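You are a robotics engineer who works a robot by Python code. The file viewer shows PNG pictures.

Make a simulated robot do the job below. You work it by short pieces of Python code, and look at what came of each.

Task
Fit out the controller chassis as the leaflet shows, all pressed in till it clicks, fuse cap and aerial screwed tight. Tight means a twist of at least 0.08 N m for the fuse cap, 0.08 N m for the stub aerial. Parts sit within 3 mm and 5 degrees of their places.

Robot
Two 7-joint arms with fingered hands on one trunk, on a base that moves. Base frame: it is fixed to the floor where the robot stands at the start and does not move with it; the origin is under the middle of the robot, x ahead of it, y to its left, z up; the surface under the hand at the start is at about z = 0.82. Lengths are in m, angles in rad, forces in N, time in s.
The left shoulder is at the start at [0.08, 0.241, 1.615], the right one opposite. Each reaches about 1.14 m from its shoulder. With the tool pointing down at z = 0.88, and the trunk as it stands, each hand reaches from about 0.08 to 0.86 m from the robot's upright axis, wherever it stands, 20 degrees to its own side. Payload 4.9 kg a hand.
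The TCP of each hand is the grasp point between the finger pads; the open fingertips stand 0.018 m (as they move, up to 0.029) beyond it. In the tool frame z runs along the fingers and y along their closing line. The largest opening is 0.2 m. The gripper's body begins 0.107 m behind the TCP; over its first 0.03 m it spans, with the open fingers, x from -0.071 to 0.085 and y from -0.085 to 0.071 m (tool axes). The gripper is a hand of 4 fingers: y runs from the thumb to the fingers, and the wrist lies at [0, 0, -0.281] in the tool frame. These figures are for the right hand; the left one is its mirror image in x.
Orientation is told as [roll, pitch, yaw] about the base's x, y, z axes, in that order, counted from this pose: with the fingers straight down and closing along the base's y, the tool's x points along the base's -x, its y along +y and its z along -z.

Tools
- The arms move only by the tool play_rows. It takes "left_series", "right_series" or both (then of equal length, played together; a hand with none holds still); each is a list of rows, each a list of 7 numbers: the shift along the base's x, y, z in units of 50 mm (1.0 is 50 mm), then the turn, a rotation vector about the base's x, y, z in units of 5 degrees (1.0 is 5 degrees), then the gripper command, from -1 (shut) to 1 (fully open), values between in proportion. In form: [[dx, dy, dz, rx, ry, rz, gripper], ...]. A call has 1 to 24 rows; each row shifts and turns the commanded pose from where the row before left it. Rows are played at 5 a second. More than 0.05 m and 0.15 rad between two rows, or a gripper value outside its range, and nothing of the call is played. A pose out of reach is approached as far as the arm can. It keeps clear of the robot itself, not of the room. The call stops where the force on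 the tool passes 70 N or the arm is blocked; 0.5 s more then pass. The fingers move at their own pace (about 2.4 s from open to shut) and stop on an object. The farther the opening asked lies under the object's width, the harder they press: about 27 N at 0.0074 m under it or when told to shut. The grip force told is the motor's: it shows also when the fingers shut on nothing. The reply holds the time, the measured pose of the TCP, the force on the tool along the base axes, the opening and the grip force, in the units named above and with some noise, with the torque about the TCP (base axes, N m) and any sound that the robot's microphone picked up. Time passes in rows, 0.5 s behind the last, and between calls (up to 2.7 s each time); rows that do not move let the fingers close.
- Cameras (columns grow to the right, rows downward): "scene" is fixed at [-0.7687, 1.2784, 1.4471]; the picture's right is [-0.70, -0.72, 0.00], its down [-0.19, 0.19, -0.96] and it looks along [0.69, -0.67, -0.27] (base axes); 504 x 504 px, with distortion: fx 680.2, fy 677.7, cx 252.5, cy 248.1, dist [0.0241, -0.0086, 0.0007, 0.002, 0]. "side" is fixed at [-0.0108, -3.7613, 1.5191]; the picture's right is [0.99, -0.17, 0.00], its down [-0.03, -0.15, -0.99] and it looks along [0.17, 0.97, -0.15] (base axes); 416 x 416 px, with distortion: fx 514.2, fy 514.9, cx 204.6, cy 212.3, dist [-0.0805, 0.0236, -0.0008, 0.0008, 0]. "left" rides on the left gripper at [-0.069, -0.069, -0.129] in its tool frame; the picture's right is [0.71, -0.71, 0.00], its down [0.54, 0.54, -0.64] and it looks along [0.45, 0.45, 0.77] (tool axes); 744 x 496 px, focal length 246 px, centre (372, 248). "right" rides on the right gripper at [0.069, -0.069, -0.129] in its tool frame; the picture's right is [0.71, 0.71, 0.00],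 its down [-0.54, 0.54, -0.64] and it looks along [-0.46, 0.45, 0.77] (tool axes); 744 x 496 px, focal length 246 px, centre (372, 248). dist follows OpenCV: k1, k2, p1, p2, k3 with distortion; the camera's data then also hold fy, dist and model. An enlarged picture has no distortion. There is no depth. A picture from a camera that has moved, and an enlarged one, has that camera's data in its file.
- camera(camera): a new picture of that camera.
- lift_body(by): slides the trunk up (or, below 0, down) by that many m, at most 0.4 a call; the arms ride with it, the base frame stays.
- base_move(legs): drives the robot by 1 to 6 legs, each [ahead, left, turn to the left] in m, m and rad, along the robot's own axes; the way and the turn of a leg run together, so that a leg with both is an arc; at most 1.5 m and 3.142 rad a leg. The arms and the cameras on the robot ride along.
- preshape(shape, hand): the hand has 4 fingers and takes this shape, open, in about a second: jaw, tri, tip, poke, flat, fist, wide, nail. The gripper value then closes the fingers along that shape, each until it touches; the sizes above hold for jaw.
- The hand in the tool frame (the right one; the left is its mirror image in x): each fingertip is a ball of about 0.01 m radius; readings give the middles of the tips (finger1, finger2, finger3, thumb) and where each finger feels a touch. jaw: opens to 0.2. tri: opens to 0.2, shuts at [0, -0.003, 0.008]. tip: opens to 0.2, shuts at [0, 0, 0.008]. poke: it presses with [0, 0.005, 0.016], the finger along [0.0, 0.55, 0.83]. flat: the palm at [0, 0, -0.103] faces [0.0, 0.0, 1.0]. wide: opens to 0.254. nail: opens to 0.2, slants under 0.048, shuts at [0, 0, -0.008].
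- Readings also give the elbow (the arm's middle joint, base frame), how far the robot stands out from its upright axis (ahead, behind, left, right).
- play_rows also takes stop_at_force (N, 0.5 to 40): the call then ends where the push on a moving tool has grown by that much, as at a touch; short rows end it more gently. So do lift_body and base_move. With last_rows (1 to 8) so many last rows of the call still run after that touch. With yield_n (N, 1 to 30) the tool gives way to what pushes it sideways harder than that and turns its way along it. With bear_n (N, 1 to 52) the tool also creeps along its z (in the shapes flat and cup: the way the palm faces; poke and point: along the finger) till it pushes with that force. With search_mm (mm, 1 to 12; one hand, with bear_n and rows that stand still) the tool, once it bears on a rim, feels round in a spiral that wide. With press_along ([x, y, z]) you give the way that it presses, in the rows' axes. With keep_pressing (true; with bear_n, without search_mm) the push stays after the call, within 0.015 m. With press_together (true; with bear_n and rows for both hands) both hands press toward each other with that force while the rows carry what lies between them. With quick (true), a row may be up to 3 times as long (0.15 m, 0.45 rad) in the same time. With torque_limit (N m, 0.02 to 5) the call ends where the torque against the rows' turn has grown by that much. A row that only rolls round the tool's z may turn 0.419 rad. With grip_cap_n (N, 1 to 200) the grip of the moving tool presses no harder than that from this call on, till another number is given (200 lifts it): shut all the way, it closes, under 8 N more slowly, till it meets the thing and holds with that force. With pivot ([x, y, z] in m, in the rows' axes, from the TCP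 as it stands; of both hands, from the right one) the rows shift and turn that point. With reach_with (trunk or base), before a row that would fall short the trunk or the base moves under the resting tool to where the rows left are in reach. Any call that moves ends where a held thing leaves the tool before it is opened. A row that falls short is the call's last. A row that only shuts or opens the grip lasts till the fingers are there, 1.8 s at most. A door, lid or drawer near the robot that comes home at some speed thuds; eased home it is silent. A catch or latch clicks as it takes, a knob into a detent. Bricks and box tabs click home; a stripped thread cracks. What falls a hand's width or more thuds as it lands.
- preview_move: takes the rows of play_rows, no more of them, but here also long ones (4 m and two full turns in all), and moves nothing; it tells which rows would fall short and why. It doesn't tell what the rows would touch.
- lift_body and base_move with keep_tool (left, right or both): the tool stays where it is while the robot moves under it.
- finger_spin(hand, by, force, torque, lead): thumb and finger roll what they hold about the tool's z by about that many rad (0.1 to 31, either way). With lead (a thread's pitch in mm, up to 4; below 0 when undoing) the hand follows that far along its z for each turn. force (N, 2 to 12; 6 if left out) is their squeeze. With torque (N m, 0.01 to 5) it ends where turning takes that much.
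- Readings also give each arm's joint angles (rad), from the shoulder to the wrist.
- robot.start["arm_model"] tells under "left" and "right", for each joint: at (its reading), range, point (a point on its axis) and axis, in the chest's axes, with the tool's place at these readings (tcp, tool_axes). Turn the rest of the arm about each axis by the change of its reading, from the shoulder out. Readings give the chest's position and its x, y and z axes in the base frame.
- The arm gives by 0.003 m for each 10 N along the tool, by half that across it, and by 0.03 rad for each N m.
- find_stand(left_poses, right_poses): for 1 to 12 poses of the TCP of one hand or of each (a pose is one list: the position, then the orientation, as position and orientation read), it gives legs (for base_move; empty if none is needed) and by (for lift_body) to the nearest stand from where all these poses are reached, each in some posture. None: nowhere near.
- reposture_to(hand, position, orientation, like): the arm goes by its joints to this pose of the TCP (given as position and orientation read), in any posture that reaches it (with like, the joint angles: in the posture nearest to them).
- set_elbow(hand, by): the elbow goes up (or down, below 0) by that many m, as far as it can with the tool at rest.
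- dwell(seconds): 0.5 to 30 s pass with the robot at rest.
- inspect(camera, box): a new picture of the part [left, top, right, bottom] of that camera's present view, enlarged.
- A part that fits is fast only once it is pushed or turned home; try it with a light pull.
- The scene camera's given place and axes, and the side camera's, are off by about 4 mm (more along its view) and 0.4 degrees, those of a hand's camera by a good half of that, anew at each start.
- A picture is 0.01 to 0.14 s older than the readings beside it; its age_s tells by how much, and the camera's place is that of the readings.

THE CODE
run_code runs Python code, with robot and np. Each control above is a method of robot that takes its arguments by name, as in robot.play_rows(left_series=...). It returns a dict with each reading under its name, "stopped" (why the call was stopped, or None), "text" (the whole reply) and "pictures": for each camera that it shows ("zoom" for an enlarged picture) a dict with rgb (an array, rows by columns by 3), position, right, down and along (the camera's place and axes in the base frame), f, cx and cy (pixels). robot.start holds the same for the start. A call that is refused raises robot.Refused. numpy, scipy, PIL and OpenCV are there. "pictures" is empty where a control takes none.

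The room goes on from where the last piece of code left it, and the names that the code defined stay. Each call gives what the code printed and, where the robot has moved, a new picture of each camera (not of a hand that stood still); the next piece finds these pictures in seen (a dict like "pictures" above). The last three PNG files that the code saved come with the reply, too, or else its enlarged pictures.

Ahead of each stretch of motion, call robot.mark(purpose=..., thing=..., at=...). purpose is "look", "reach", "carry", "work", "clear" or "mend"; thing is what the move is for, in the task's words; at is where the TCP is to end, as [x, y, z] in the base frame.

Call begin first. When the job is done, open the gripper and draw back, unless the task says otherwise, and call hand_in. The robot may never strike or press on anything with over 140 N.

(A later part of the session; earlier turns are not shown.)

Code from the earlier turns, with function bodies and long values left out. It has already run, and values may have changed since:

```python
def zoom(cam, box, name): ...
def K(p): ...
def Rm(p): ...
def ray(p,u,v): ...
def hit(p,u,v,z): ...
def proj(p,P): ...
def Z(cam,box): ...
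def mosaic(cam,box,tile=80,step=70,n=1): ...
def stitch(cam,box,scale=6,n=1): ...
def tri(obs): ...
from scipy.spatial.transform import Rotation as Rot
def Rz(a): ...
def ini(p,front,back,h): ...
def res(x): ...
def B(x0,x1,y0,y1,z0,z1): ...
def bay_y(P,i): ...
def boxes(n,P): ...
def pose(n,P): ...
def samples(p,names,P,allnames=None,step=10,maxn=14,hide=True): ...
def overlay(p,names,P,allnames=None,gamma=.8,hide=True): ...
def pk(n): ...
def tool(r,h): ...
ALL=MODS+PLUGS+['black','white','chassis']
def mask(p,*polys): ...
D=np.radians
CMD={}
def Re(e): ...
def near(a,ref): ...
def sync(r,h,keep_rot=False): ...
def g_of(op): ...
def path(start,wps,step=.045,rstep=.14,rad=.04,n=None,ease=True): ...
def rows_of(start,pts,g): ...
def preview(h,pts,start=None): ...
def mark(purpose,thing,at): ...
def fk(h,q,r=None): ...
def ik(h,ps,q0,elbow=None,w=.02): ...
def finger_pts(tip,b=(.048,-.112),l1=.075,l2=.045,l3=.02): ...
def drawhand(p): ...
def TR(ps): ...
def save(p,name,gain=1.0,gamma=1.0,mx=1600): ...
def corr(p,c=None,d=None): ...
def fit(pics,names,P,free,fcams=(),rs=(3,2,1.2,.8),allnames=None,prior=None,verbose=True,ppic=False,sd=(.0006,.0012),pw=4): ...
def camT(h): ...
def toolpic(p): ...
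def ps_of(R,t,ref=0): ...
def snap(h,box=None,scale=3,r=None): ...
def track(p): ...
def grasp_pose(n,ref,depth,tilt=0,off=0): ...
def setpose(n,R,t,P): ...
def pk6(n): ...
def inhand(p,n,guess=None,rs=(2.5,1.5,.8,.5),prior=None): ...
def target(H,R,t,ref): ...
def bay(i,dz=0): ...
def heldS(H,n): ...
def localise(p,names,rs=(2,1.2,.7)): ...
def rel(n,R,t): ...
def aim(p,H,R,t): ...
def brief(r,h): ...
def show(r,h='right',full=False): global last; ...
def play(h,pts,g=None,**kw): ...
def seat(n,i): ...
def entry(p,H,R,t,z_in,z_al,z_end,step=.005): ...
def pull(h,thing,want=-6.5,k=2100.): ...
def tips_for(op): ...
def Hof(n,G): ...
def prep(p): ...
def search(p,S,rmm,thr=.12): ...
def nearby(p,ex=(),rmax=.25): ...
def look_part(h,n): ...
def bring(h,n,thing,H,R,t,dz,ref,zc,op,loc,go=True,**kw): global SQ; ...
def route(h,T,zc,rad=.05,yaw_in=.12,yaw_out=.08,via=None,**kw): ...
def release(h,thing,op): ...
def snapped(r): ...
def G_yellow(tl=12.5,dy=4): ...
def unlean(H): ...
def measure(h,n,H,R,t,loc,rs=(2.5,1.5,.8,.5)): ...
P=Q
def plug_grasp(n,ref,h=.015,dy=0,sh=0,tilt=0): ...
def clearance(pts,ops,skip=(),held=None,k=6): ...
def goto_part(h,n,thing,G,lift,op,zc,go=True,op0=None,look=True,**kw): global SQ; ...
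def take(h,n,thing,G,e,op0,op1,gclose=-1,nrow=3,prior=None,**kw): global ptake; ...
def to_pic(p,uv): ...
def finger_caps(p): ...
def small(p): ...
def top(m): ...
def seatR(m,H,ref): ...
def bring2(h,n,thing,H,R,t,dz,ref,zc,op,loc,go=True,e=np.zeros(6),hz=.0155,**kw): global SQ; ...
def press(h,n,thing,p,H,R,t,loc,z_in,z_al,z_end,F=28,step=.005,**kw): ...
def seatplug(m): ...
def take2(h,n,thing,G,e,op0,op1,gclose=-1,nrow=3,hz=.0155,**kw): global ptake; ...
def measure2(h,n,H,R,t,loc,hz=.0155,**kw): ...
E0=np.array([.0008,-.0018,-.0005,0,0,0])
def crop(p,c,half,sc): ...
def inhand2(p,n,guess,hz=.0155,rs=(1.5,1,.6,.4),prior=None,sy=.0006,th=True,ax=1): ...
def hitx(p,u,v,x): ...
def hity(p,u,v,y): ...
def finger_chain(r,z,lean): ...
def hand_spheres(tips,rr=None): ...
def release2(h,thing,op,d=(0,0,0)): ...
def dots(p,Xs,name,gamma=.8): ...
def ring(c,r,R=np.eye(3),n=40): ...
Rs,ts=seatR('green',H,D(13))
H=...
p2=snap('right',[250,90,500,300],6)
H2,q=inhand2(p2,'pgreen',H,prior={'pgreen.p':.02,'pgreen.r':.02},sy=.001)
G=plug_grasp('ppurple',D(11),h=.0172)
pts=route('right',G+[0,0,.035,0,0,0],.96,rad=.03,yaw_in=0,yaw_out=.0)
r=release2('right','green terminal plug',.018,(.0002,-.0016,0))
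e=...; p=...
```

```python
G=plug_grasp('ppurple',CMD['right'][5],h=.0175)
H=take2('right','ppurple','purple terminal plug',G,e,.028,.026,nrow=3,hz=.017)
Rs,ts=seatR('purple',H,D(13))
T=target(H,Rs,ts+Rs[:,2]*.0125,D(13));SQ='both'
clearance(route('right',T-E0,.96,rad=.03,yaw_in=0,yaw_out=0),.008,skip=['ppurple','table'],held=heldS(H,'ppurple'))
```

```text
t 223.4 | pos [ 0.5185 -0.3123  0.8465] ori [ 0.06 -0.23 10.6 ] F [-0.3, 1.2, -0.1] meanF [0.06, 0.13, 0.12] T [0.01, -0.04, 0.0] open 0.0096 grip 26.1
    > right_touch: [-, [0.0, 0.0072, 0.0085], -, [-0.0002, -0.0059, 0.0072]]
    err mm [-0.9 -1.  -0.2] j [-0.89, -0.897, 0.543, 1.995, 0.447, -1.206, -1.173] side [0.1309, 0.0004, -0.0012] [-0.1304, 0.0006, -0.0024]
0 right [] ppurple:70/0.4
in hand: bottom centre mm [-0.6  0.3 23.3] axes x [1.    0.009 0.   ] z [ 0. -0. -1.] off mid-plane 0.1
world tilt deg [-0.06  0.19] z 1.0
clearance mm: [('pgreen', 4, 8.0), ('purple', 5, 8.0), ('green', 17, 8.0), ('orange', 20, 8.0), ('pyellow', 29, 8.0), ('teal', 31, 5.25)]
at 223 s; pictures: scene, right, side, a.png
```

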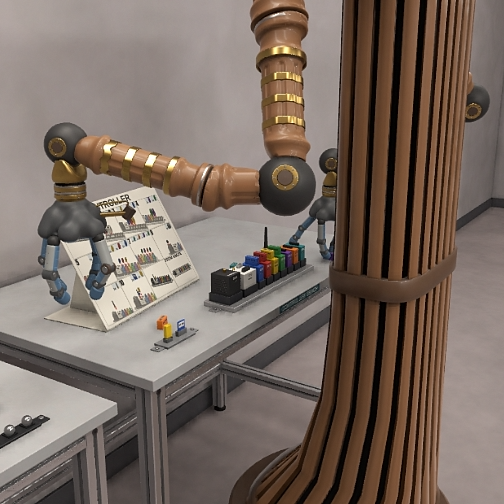

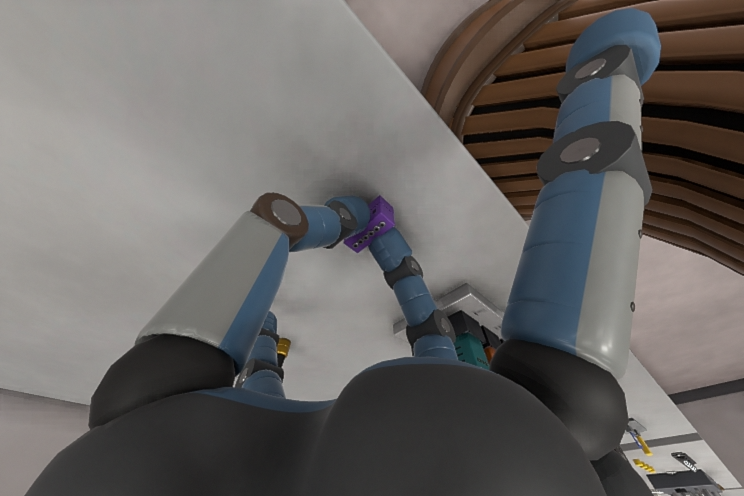

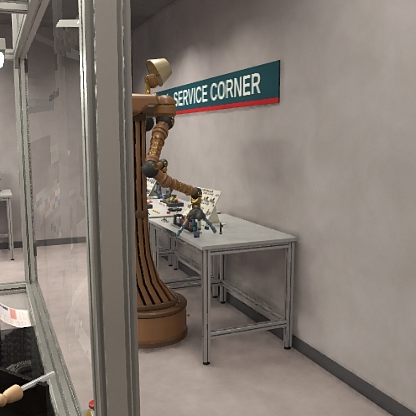

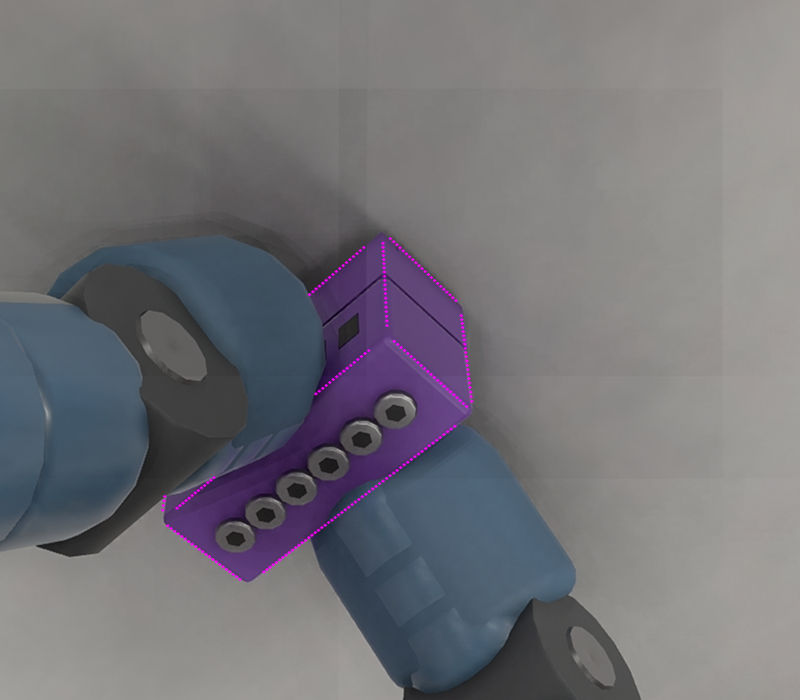

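```python
p,H=bring2('right','ppurple','purple terminal plug',H,Rs,ts,.0125,D(13),.96,.008,['chassis','green','purple','orange','teal'],e=np.array([0,-.001,-.0003,0,0,0]),hz=.017,rad=.03,yaw_in=0,yaw_out=0)
```

```text
target [ 0.5129 -0.0881  0.9339] [-0.5  0.1 13.8]
clearance mm: [('purple', 5, 8.0), ('pgreen', 5, 8.0), ('green', 18, 8.0), ('orange', 19, 8.0), ('pyellow', 30, 8.0), ('teal', 31, 5.25)]
t 225.7 | pos [ 0.5128 -0.0866  0.9343] ori [-0.57  0.17 13.98] F [0.6, -0.2, -0.4] meanF None T [0.0, -0.02, 0.04] open 0.0095 grip 27.2
    > right_touch: [-, [-0.0016, 0.0082, 0.0087], -, [0.0002, -0.0066, 0.0066]]
    err mm [-0.1  0.5  0.1] j [-1.038, -0.613, 0.377, 2.22, 0.209, -1.648, -0.857] side [0.1154, 0.0002, 0.0058] [-0.1159, 0.0005, 0.0058]
0 right [-1.4  0.8 -0.2  0.9  1.3 -0.5] chassis:300/0.3 green:37/1.1 purple:51/0.8 orange:148/1.7 teal:167/1.3
tracking error by picture mm [ 0.8 -0.9 -0.4] deg [0.03 0.22 0.05]
0 right [-1.4  0.8 -0.2  0.9  1.3 -0.5] ppurple:75/0.5
in hand: bottom centre mm [-0.7  0.3 23.3] axes x [1.    0.016 0.   ] z [ 0. -0. -1.] off mid-plane 0.2
ppurple offset in seat frame mm [-0.9  0.2 12.4] deg [-0.03 -0.21 -0.35]
at 226 s; pictures: scene, right, side, a.png
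```

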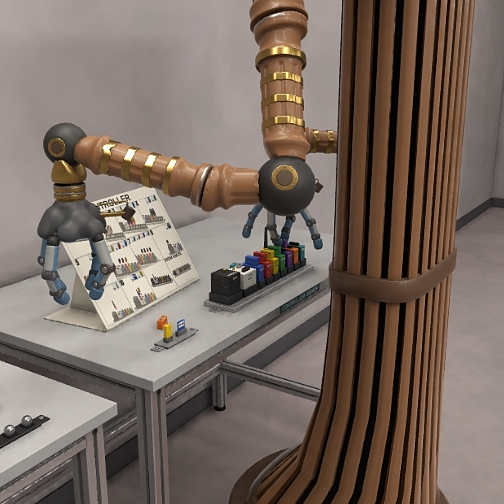

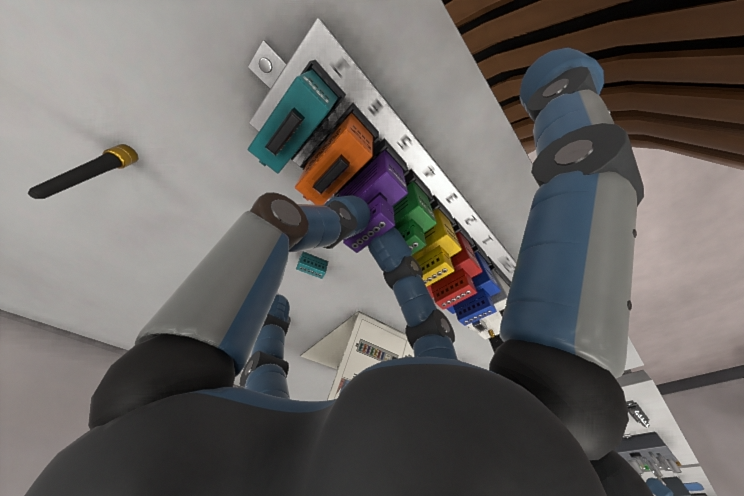

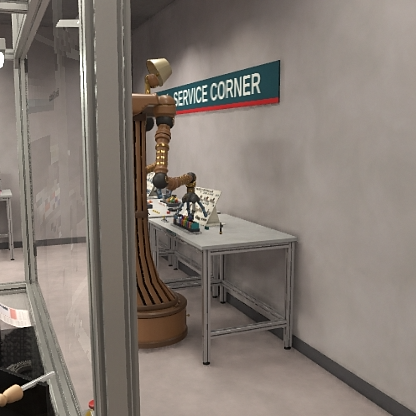

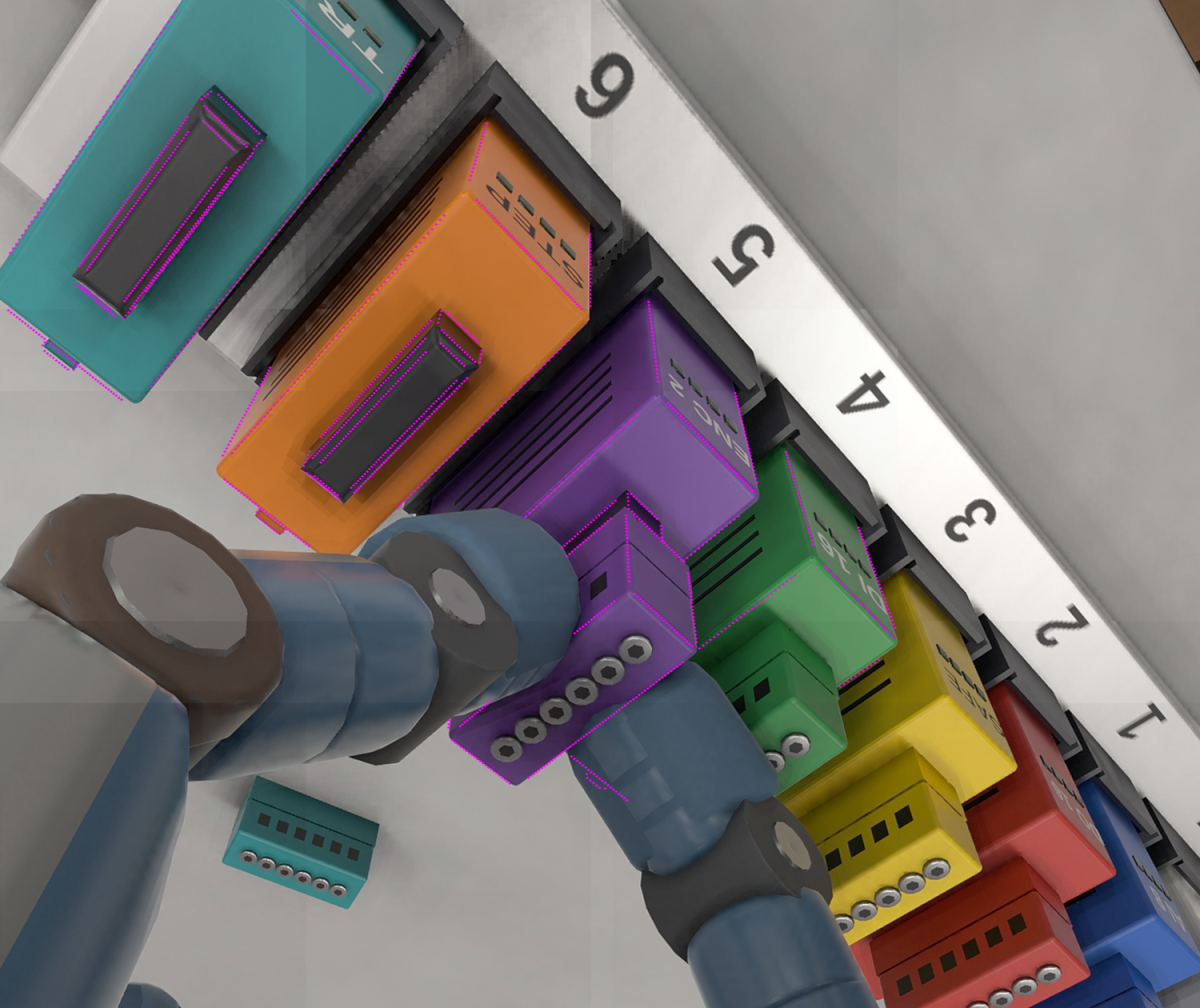

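```python
pAer3=snap('right',[20,130,150,210],8);pAer3['d']=p['d']
def finish(m,thing,loc):
    global r,p2
    n='p'+m
    r=press('right',n,thing,p,H,Rs,ts,[],.0100,.007,-.006,F=22,step=.004)
    print(snapped(r),r['stopped'])
    if snapped(r): r=pull('right',thing,-4,k=2400)
    p2=snap('right',[250,90,500,300],6);p2['d']=p['d']
    localise(p2,loc)
    H2,q=inhand2(p2,n,H,prior={n+'.p':.02,n+'.r':.02},sy=.001);rel(n,Rs,ts)
    save(overlay(q,[n,m],P,ALL,gamma=.7),'a.png',mx=1000)
finish('purple','purple terminal plug',['chassis','green','purple','orange'])
```

```text
t 227.3 | pos [ 0.5123 -0.0871  0.9221] ori [ 0.   -0.34 14.27] F [-0.2, -3.0, 19.7] meanF None T [0.32, 0.09, 0.04] open 0.0103 grip 26.9
    > right_touch: [-, [-0.0012, 0.0134, 0.006], -, [0.0002, -0.0076, 0.0074]]
    err mm [0.3 0.1 6.3] j [-1.037, -0.618, 0.368, 2.196, 0.206, -1.604, -0.864] side [0.1154, 0.0002, 0.0058] [-0.1159, 0.0005, 0.0058]
False None
0 right [-0.2  0.3  1.1  1.4 -0.4 -0.1] chassis:308/0.3 green:50/1.6 purple:49/2.2 orange:136/1.6
0 right [-0.2  0.3  1.1  1.4 -0.4 -0.1] ppurple:70/1.0
in hand: bottom centre mm [-0.  -0.5 22.3] axes x [ 0.999  0.006 -0.031] z [-0.031 -0.021 -0.999] off mid-plane -0.6
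ppurple offset in seat frame mm [ 0.6 -0.   2.2] deg [-1.61 -1.38  0.67]
at 227 s; pictures: scene, right, side, a.png
```

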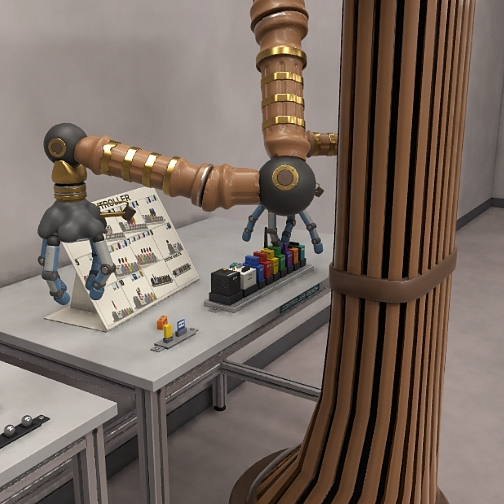

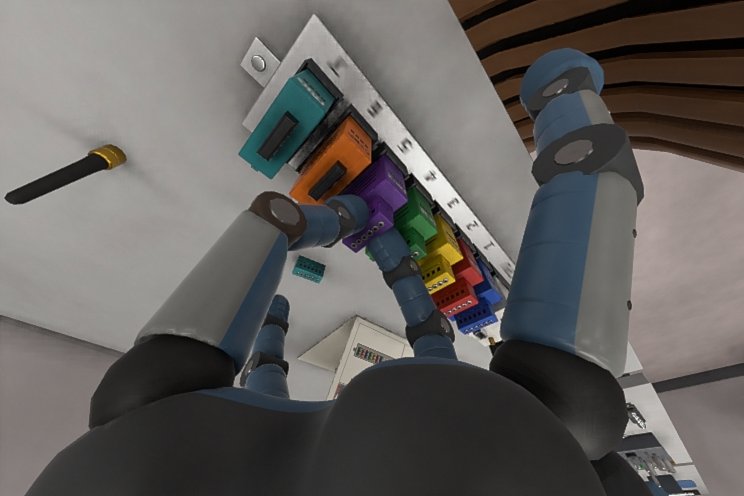

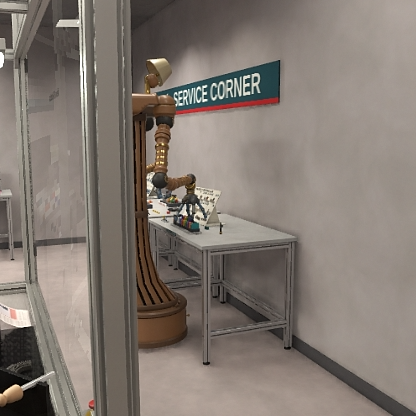

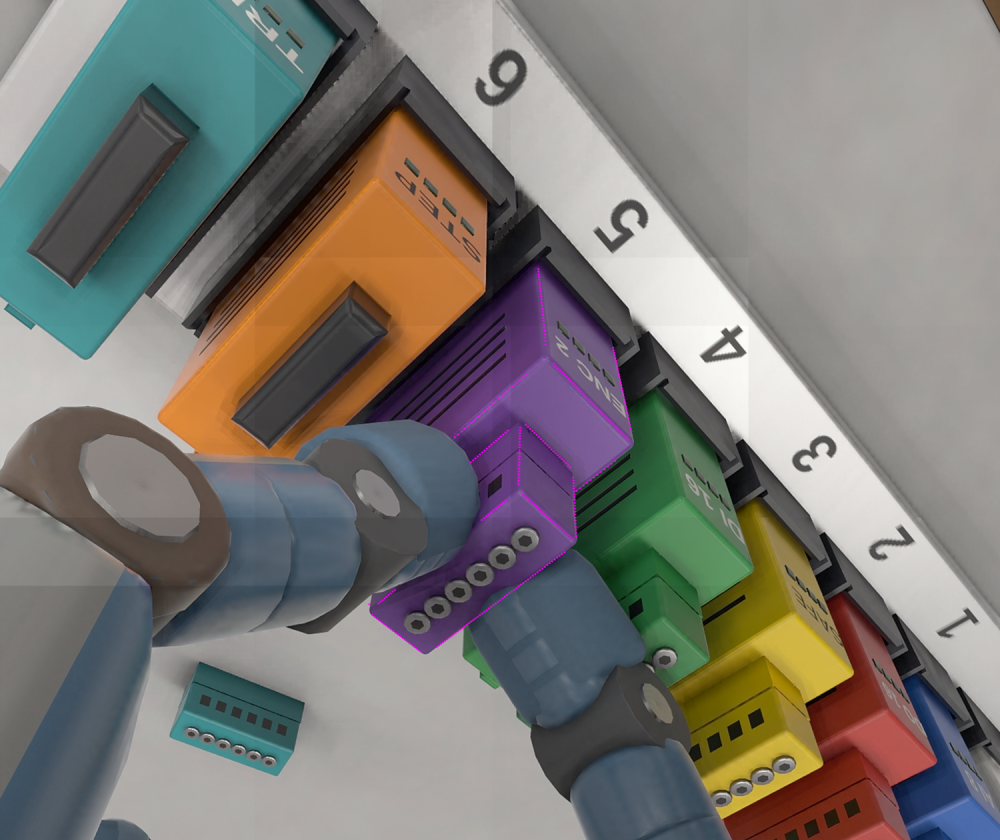

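```python
def leaned(c,ang,piv=.008):
    R,t=TR(c);pv=t+R@np.array([0,0,piv]);ax=-R[:,0]
    Rn=Rot.from_rotvec(ax*ang).as_matrix()@R
    return ps_of(Rn,pv-Rn@np.array([0,0,piv]),c[5])
c=CMD['right'].copy()
pts=[leaned(c,D(2))+[0,0,0,0,0,0],leaned(c,D(4))+[0,0,-.001,0,0,0],leaned(c,D(4))+[0,0,-.002,0,0,0]]
print(np.round(pts,4))
mark('work','purple terminal plug',c[:3]+[0,0,.004])
r=play('right',pts+[pts[-1]],stop_at_force=10);print(snapped(r),r['stopped'])
```

```text
[[ 0.512  -0.0875  0.9158  0.0259 -0.0019  0.2478]
 [ 0.5121 -0.0878  0.9148  0.0608 -0.0019  0.2478]
 [ 0.5121 -0.0878  0.9138  0.0608 -0.0019  0.2478]]
t 228.3 | pos [ 0.5122 -0.089   0.9191] ori [ 3.72 -0.4  14.38] F [0.9, -2.5, 18.2] meanF None T [0.08, 0.0, 0.0] open 0.0107 grip 27.2
    > right_touch: [-, [-0.0013, 0.0098, 0.0069], -, [0.0004, -0.0072, 0.0073]]
    > heard: snap
    err mm [ 0.1 -1.2  5.3] j [-1.014, -0.646, 0.386, 2.196, 0.276, -1.539, -0.901] side [0.1154, 0.0002, 0.0058] [-0.1159, 0.0005, 0.0058]
True None
at 228 s; pictures: scene, right, side
```

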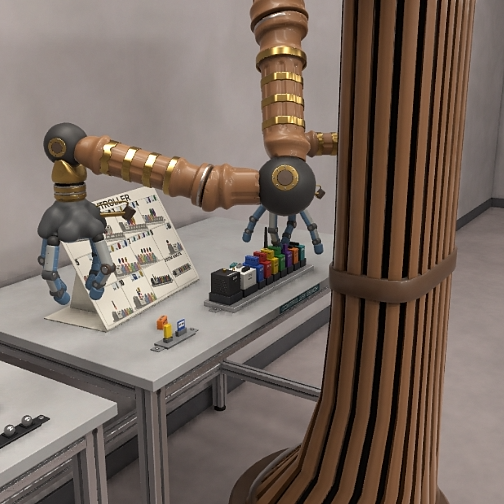

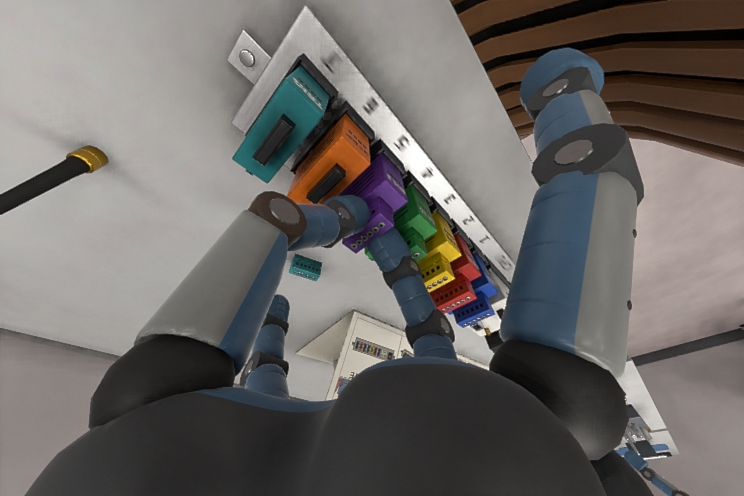

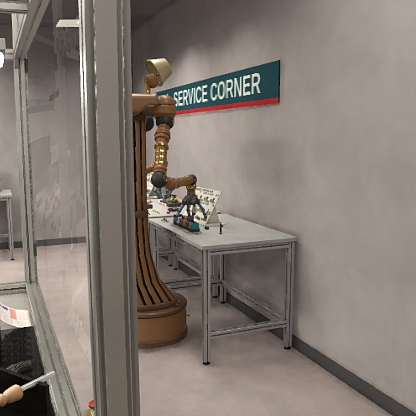

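```python
r=pull('right','purple terminal plug',-4,k=2700)
seatplug('purple')
for dy in(0,4,8,-4):
    G=plug_grasp('porange',D(-56),h=.0175,dy=D(dy));print(dy)
    SQ=False;clearance([G+[0,0,.1,0,0,0],G+[0,0,.05,0,0,0],G],.028);SQ='both';clearance([G],.01,skip=['porange'])
G=plug_grasp('porange',D(-56),h=.0175)
pts=route('right',G+[0,0,.045,0,0,0],.96,rad=.03,yaw_in=0,yaw_out=.02);SQ=False
clearance(pts[1:],.028);print(np.round(pts,3))
```

```text
t 229.2 | pos [ 0.5119 -0.0885  0.9216] ori [ 3.55 -0.23 14.44] F [1.0, 0.3, -1.9] meanF [0.71, 0.01, -1.62] T [-0.03, -0.02, 0.02] open 0.0101 grip 26.4
    > right_touch: [-, [-0.0015, 0.0069, 0.0068], -, [0.0005, -0.0061, 0.0069]]
    err mm [-0.2 -0.7 -0.4] j [-1.014, -0.644, 0.386, 2.199, 0.274, -1.548, -0.899] side [0.1154, 0.0002, 0.0058] [-0.1159, 0.0005, 0.0058]
0
clearance mm: [('porange', 6, 2.0), ('table', 7, 2.0), ('plate', 25, 2.0), ('tabs', 28, 2.0), ('card', 30, 2.0), ('dongle', 34, 2.0)]
clearance mm: [('table', 7, 0.0), ('plate', 12, 0.0), ('tabs', 15, 0.0), ('dongle', 26, 0.0), ('card', 31, 0.0), ('cardslot', 35, 0.0)]
4
clearance mm: [('porange', 6, 2.0), ('table', 7, 2.0), ('tabs', 25, 2.0), ('plate', 25, 2.0), ('dongle', 28, 2.0), ('card', 33, 2.0)]
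clearance mm: [('plate', 6, 0.0), ('table', 7, 0.0), ('tabs', 9, 0.0), ('dongle', 19, 0.0), ('card', 34, 0.0), ('cardslot', 37, 0.0)]
8
clearance mm: [('porange', 6, 2.0), ('table', 7, 2.0), ('dongle', 22, 2.0), ('tabs', 24, 2.0), ('plate', 27, 2.0), ('leaflet', 36, 2.0)]
clearance mm: [('plate', 4, 0.0), ('tabs', 5, 0.0), ('table', 7, 0.0), ('dongle', 11, 0.0), ('leaflet', 36, 0.0), ('card', 37, 0.0)]
-4
clearance mm: [('porange', 6, 2.0), ('table', 7, 2.0), ('plate', 24, 2.0), ('card', 27, 2.0), ('tabs', 31, 2.0), ('cardslot', 34, 2.0)]
clearance mm: [('table', 7, 0.0), ('plate', 18, 0.0), ('tabs', 21, 0.0), ('card', 29, 0.0), ('dongle', 33, 0.0), ('cardslot', 33, 0.0)]
clearance mm: [('pgreen', 20, 0.5), ('pred', 21, 2.25), ('pyellow', 21, 1.5), ('pblue', 21, 3.0), ('ppurple', 21, 0.0), ('black', 31, 5.5)]
[[ 0.512 -0.087  0.946  0.061 -0.002  0.246]
 [ 0.507 -0.05   0.96   0.056 -0.002  0.152]
 [ 0.502 -0.007  0.96   0.05  -0.002  0.043]
 [ 0.496  0.036  0.96   0.045 -0.001 -0.065]
 [ 0.49   0.079  0.96   0.039 -0.001 -0.174]
 [ 0.485  0.122  0.96   0.034 -0.001 -0.283]
 [ 0.479  0.165  0.96   0.028 -0.001 -0.391]
 [ 0.473  0.208  0.96   0.023 -0.001 -0.5  ]
 [ 0.468  0.251  0.96   0.017 -0.001 -0.609]
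 [ 0.462  0.294  0.96   0.012 -0.    -0.718]
 [ 0.456  0.337  0.96   0.006 -0.    -0.826]
 [ 0.451  0.379  0.953  0.001 -0.    -0.933]
 [ 0.45   0.387  0.912  0.     0.    -0.965]
 [ 0.45   0.387  0.892  0.     0.    -0.971]]
at 229 s; pictures: scene, side
```

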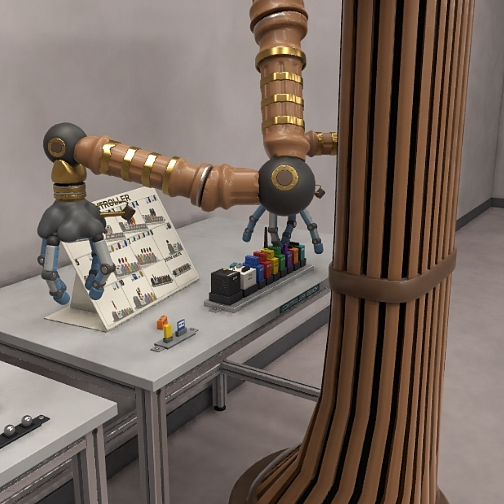

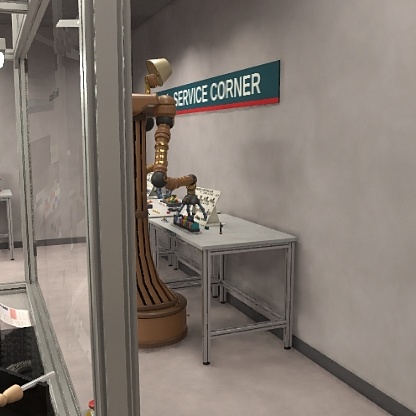

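```python
z0=r['right_position'][2]
c=CMD['right']+[0,0,.0012,0,0,0]
r=play('right',[c,c,c])
held=r['right_mean force'][2]<-2.8;print(held)
if held:
    r=release2('right','purple terminal plug',.018,(0,-.0005,-.0005))
    if r['right_finger_force']<3:
        p,e=goto_part('right','porange','orange terminal plug',G,.045,.028,.96,op0=.018,rad=.03,yaw_in=0,yaw_out=.02)
```

```text
t 230.0 | pos [ 0.5119 -0.0885  0.9219] ori [ 3.55 -0.23 14.44] F [1.1, 0.5, -4.8] meanF [0.03, 0.34, -5.27] T [-0.02, 0.02, 0.01] open 0.01 grip 27.0
    > right_touch: [-, [-0.0007, 0.0073, 0.007], -, [-0.0005, -0.0071, 0.0062]]
    err mm [-0.2 -0.7 -1.3] j [-1.014, -0.644, 0.386, 2.199, 0.274, -1.548, -0.899] side [0.1154, 0.0002, 0.0058] [-0.1159, 0.0005, 0.0058]
True
t 232.3 | pos [ 0.5124 -0.088   0.9227] ori [ 3.67 -0.29 14.32] F [1.1, -0.7, 1.5] meanF None T [0.02, 0.0, -0.03] open 0.0182 grip 0.1
    > right_touch: [-, [-0.0011, 0.0263, 0.0069], -, -]
    err mm [ 0.3  0.3 -0. ] j [-1.012, -0.648, 0.386, 2.204, 0.276, -1.548, -0.899] side [0.1154, 0.0002, 0.0058] [-0.1159, 0.0005, 0.0058]
clearance mm: [('pgreen', 10, 0.0), ('ppurple', 11, 0.25), ('pred', 21, 3.25), ('pyellow', 21, 2.5), ('pblue', 21, 4.0), ('orange', 23, 0.0)]
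clearance mm: [('ppurple', 10, 0.0), ('pgreen', 12, 0.0), ('pyellow', 21, 2.0)]
t 236.1 | pos [0.4502 0.3857 0.8914] ori [ -0.23  -0.34 -55.46] F [0.3, -0.5, -0.3] meanF None T [-0.02, -0.01, -0.02] open 0.0279 grip 0.2
    err mm [ 0.4 -1.  -0.8] j [-1.121, 0.332, -0.026, 1.264, 0.007, -1.599, 0.761] side [0.146, 0.0002, -0.0131] [-0.1463, -0.0001, -0.0139]
0 right [-0.9 -0.   0.7  2.  -0.3 -1.9] porange:49/0.5 black:74/0.8 chassis:175/1.1
tracking error by picture mm [ 0.9 -1.5 -0.2] deg [-0.3  -0.26  0.19]
0 right [-0.9 -0.   0.7  2.  -0.3 -1.9] porange:51/0.5
part moved by [ 0.009   0.0539 -0.3145]
at 236 s; pictures: scene, right, side, a.png
```

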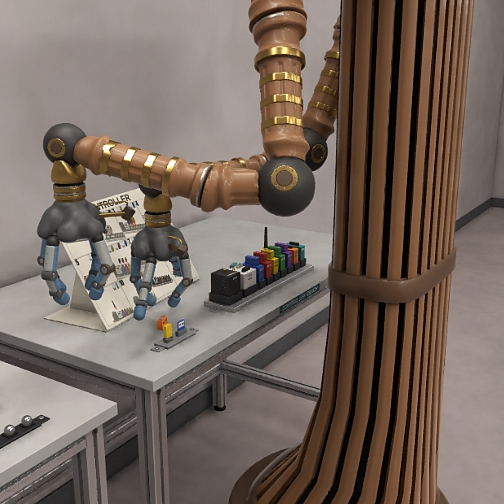

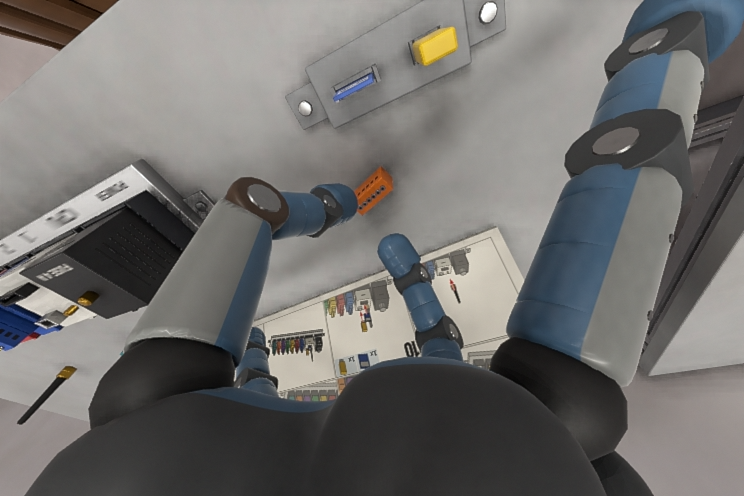

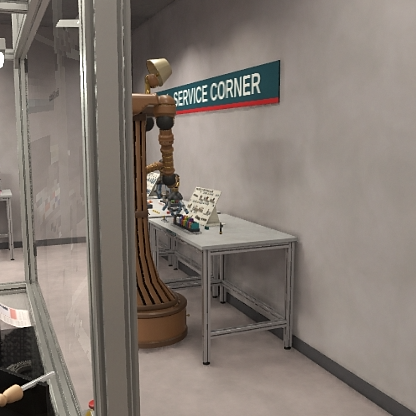

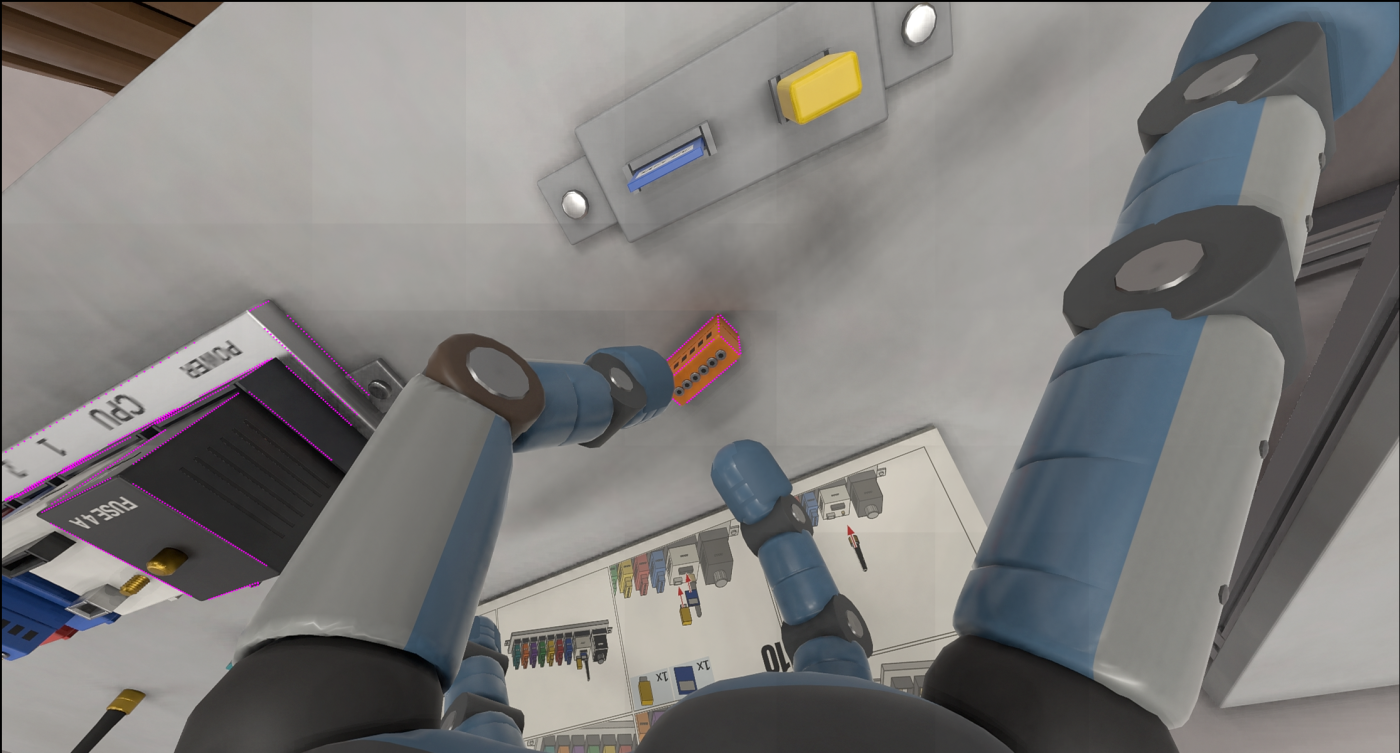

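```python
pCard2=snap('right',[280,0,510,140],6);pCard2['d']=p['d']
pLeaf2=snap('right',[250,225,530,400],6);pLeaf2['d']=p['d']
pStud2=snap('right',[10,250,134,332],6);pStud2['d']=p['d']
G=plug_grasp('porange',CMD['right'][5],h=.018)
H=take2('right','porange','orange terminal plug',G,e,.028,.026,nrow=4,hz=.017)
save(pCard2,'b.png');save(np.rot90(pLeaf2['rgb'],2),'c.png')
Rs,ts=seatR('orange',H,D(13))
T=target(H,Rs,ts+Rs[:,2]*.0125,D(13));SQ='both'
clearance(route('right',T-E0,.965,rad=.03,yaw_in=0,yaw_out=0.02),.008,skip=['porange','table'],held=heldS(H,'porange'),k=10)
```

```text
t 238.8 | pos [0.4483 0.3874 0.8485] ori [  0.23  -0.17 -55.81] F [0.3, -0.2, -0.8] meanF [-0.02, -0.01, 0.41] T [-0.01, -0.01, -0.01] open 0.0095 grip 27.0
    > right_touch: [-, [0.0004, 0.0076, 0.0074], -, [0.0001, -0.0057, 0.0072]]
    err mm [-0.6 -0.9  0.6] j [-1.122, 0.344, -0.031, 1.138, 0.005, -1.478, 0.775] side [0.1296, 0.0005, -0.0007] [-0.1339, -0.0001, -0.0035]
0 right [] porange:71/0.7
in hand: bottom centre mm [ 0.2  0.9 24.9] axes x [1.    0.014 0.002] z [ 0.002  0.001 -1.   ] off mid-plane 0.1
world tilt deg [-0.14  0.34] z 0.8
clearance mm: [('orange', 5, 15.0), ('ppurple', 6, 15.0), ('purple', 19, 15.0), ('pred', 20, 10.75), ('pgreen', 20, 12.5), ('pblue', 20, 9.75), ('pyellow', 20, 11.25), ('teal', 20, 15.0), ('dongle', 30, 0.0), ('black', 31, 7.25)]
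at 239 s; pictures: scene, right, side, a.png, b.png, c.png
```

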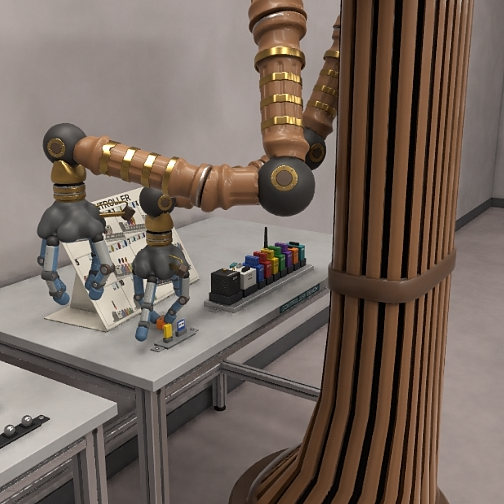

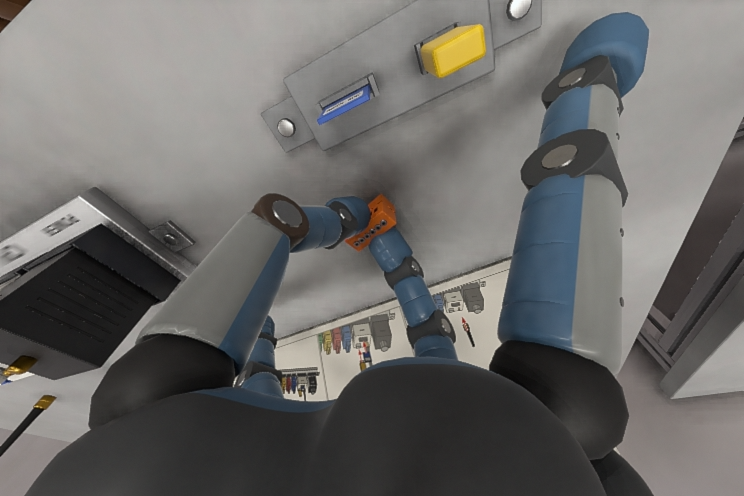

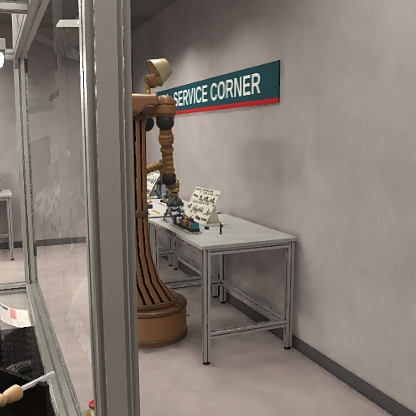

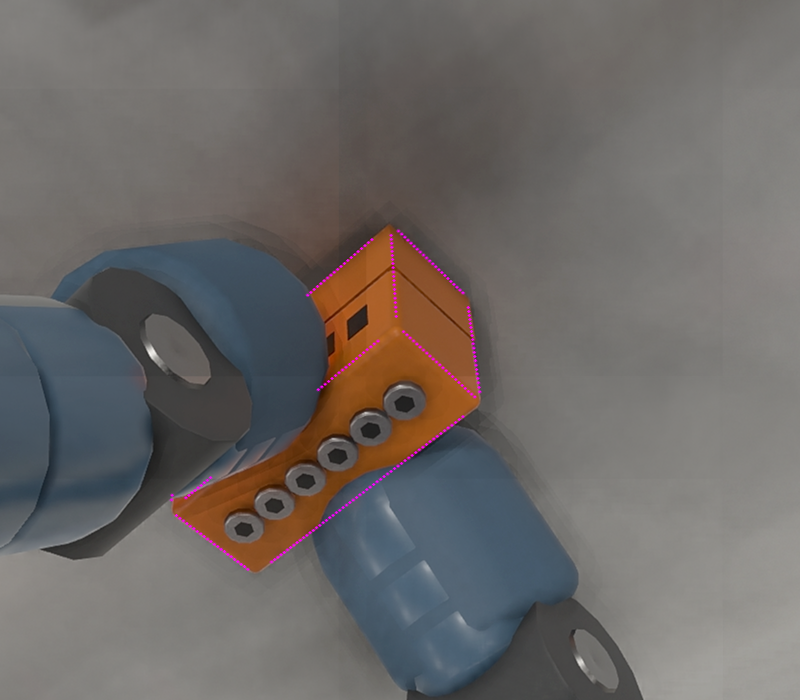

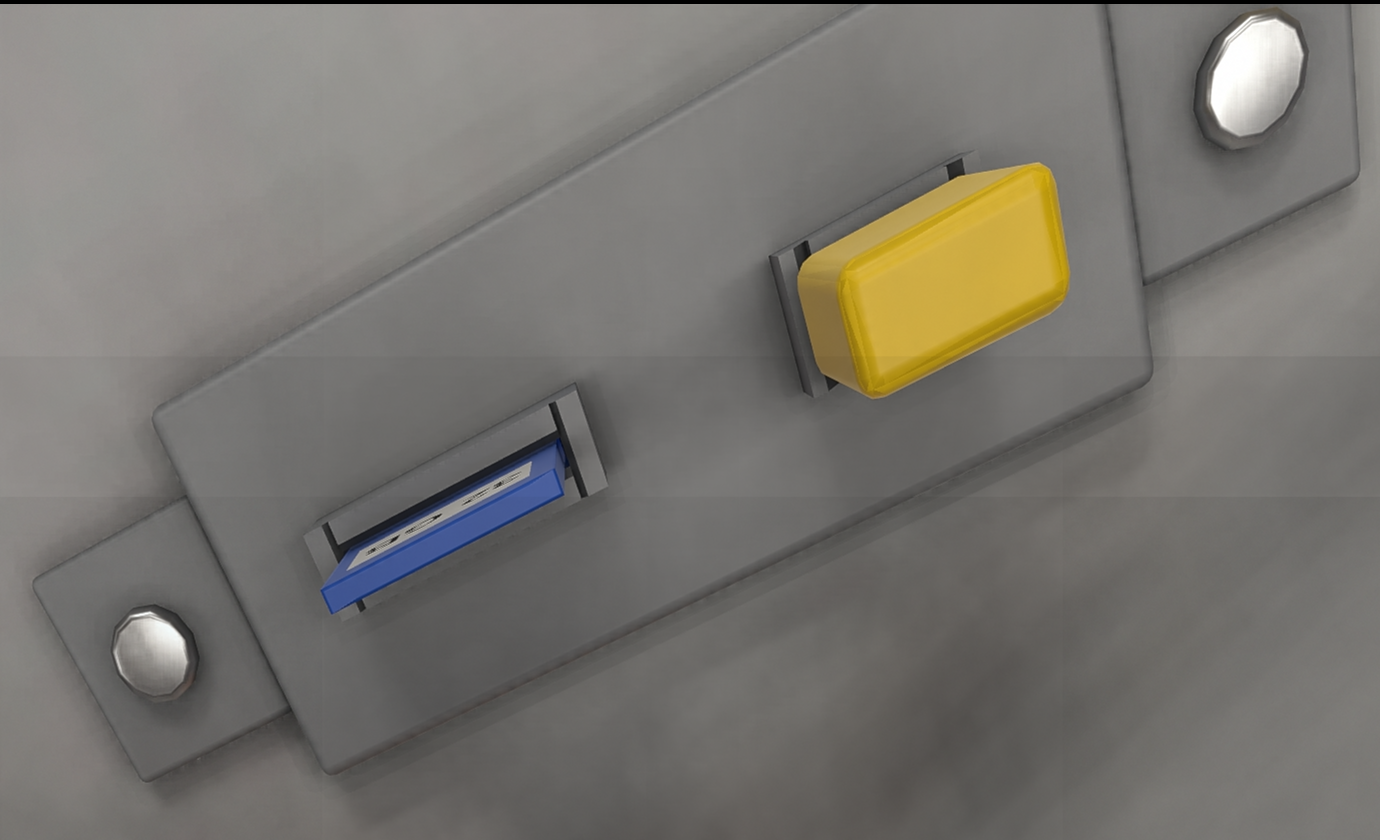

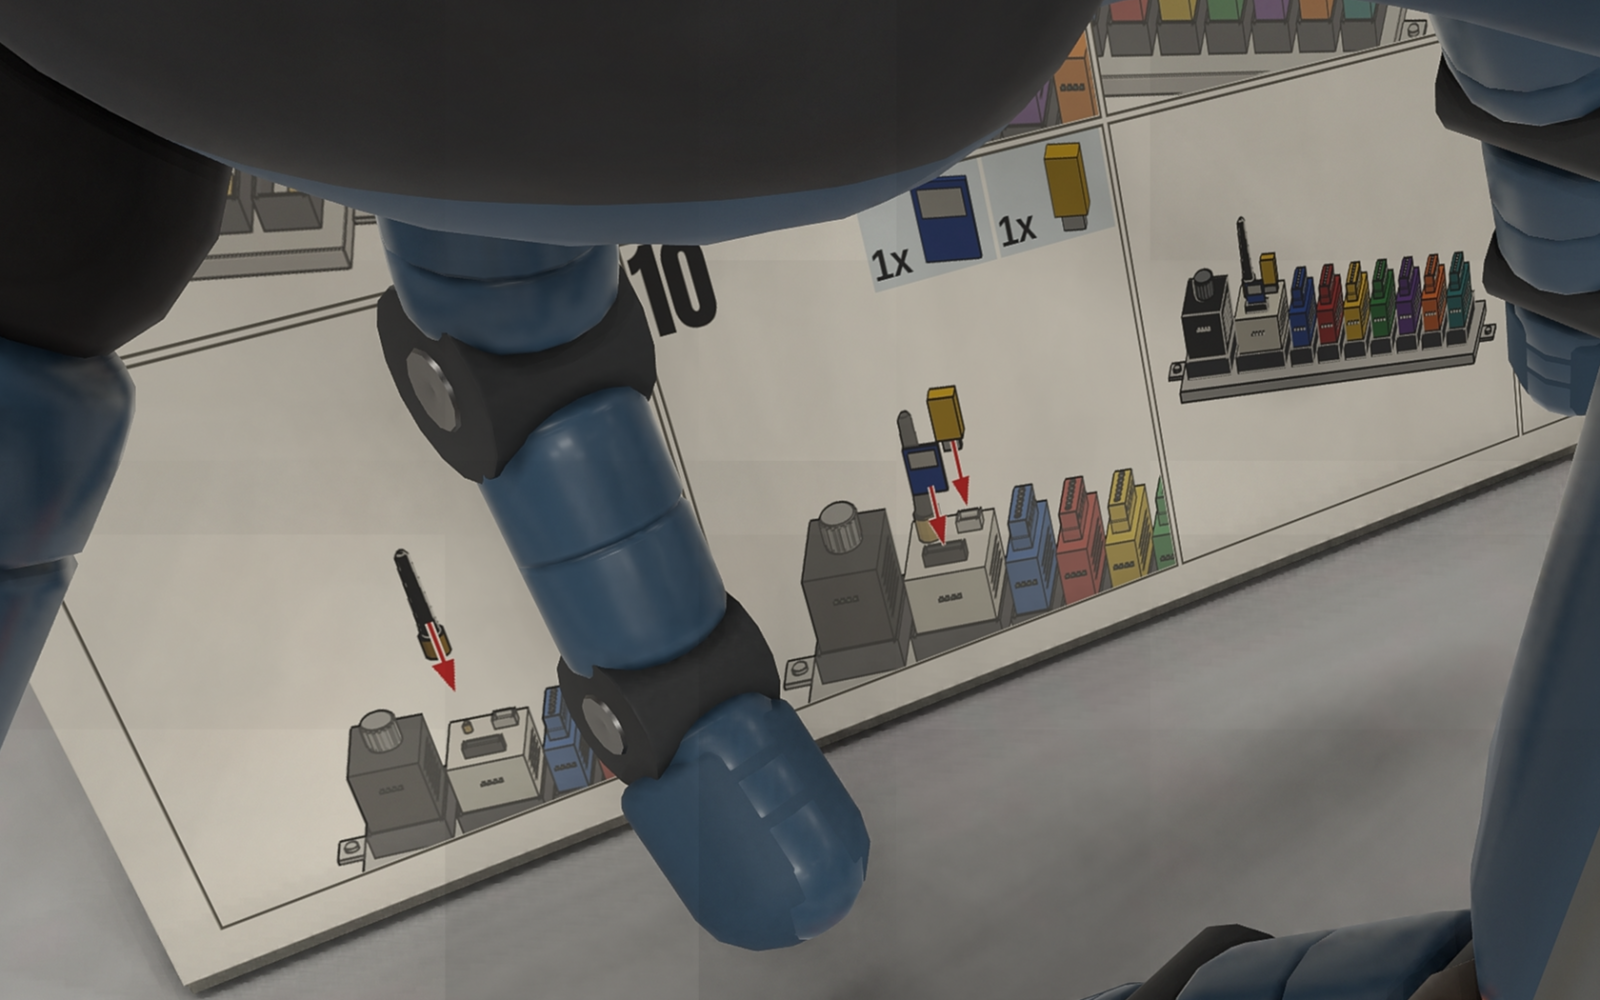

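```python
pCard3=snap('right',[250,0,550,165],6)
p,H=bring2('right','porange','orange terminal plug',H,Rs,ts,.0125,D(13),.965,.008,['chassis','green','purple','orange','teal'],e=E0,hz=.017,rad=.03,yaw_in=0,yaw_out=.02)
```

```text
target [ 0.5222 -0.1257  0.9354] [-0.2  0.1 14. ]
clearance mm: [('orange', 5, 15.0), ('ppurple', 6, 15.0), ('purple', 19, 15.0), ('pred', 20, 10.75), ('pgreen', 20, 12.5), ('pblue', 20, 9.75)]
t 242.5 | pos [ 0.5219 -0.1253  0.9374] ori [-0.17  0.06 13.75] F [-0.8, 0.1, -0.3] meanF None T [0.0, 0.0, -0.01] open 0.0095 grip 27.3
    > right_touch: [-, [0.0009, 0.0073, 0.0079], -, [0.0006, -0.0055, 0.0064]]
    err mm [ 0.5 -1.4  1.5] j [-0.986, -0.668, 0.419, 2.239, 0.255, -1.616, -0.934] side [0.1165, 0.0005, 0.0059] [-0.1153, -0.0004, 0.0067]
0 right [-0.7 -0.4  0.   1.8  1.4 -0.2] chassis:261/0.4 green:41/0.9 purple:37/1.2 orange:57/0.8 teal:143/1.3
tracking error by picture mm [ 1.  -2.   0.7] deg [-0.03  0.18 -0.09]
0 right [-0.7 -0.4  0.   1.8  1.4 -0.2] porange:69/0.7
in hand: bottom centre mm [ 0.2  0.9 25. ] axes x [1.    0.015 0.003] z [ 0.003  0.001 -1.   ] off mid-plane -0.0
porange offset in seat frame mm [ 0.   0.3 13.6] deg [ 0.06 -0.14 -0.17]
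at 242 s; pictures: scene, right, side, a.png
```

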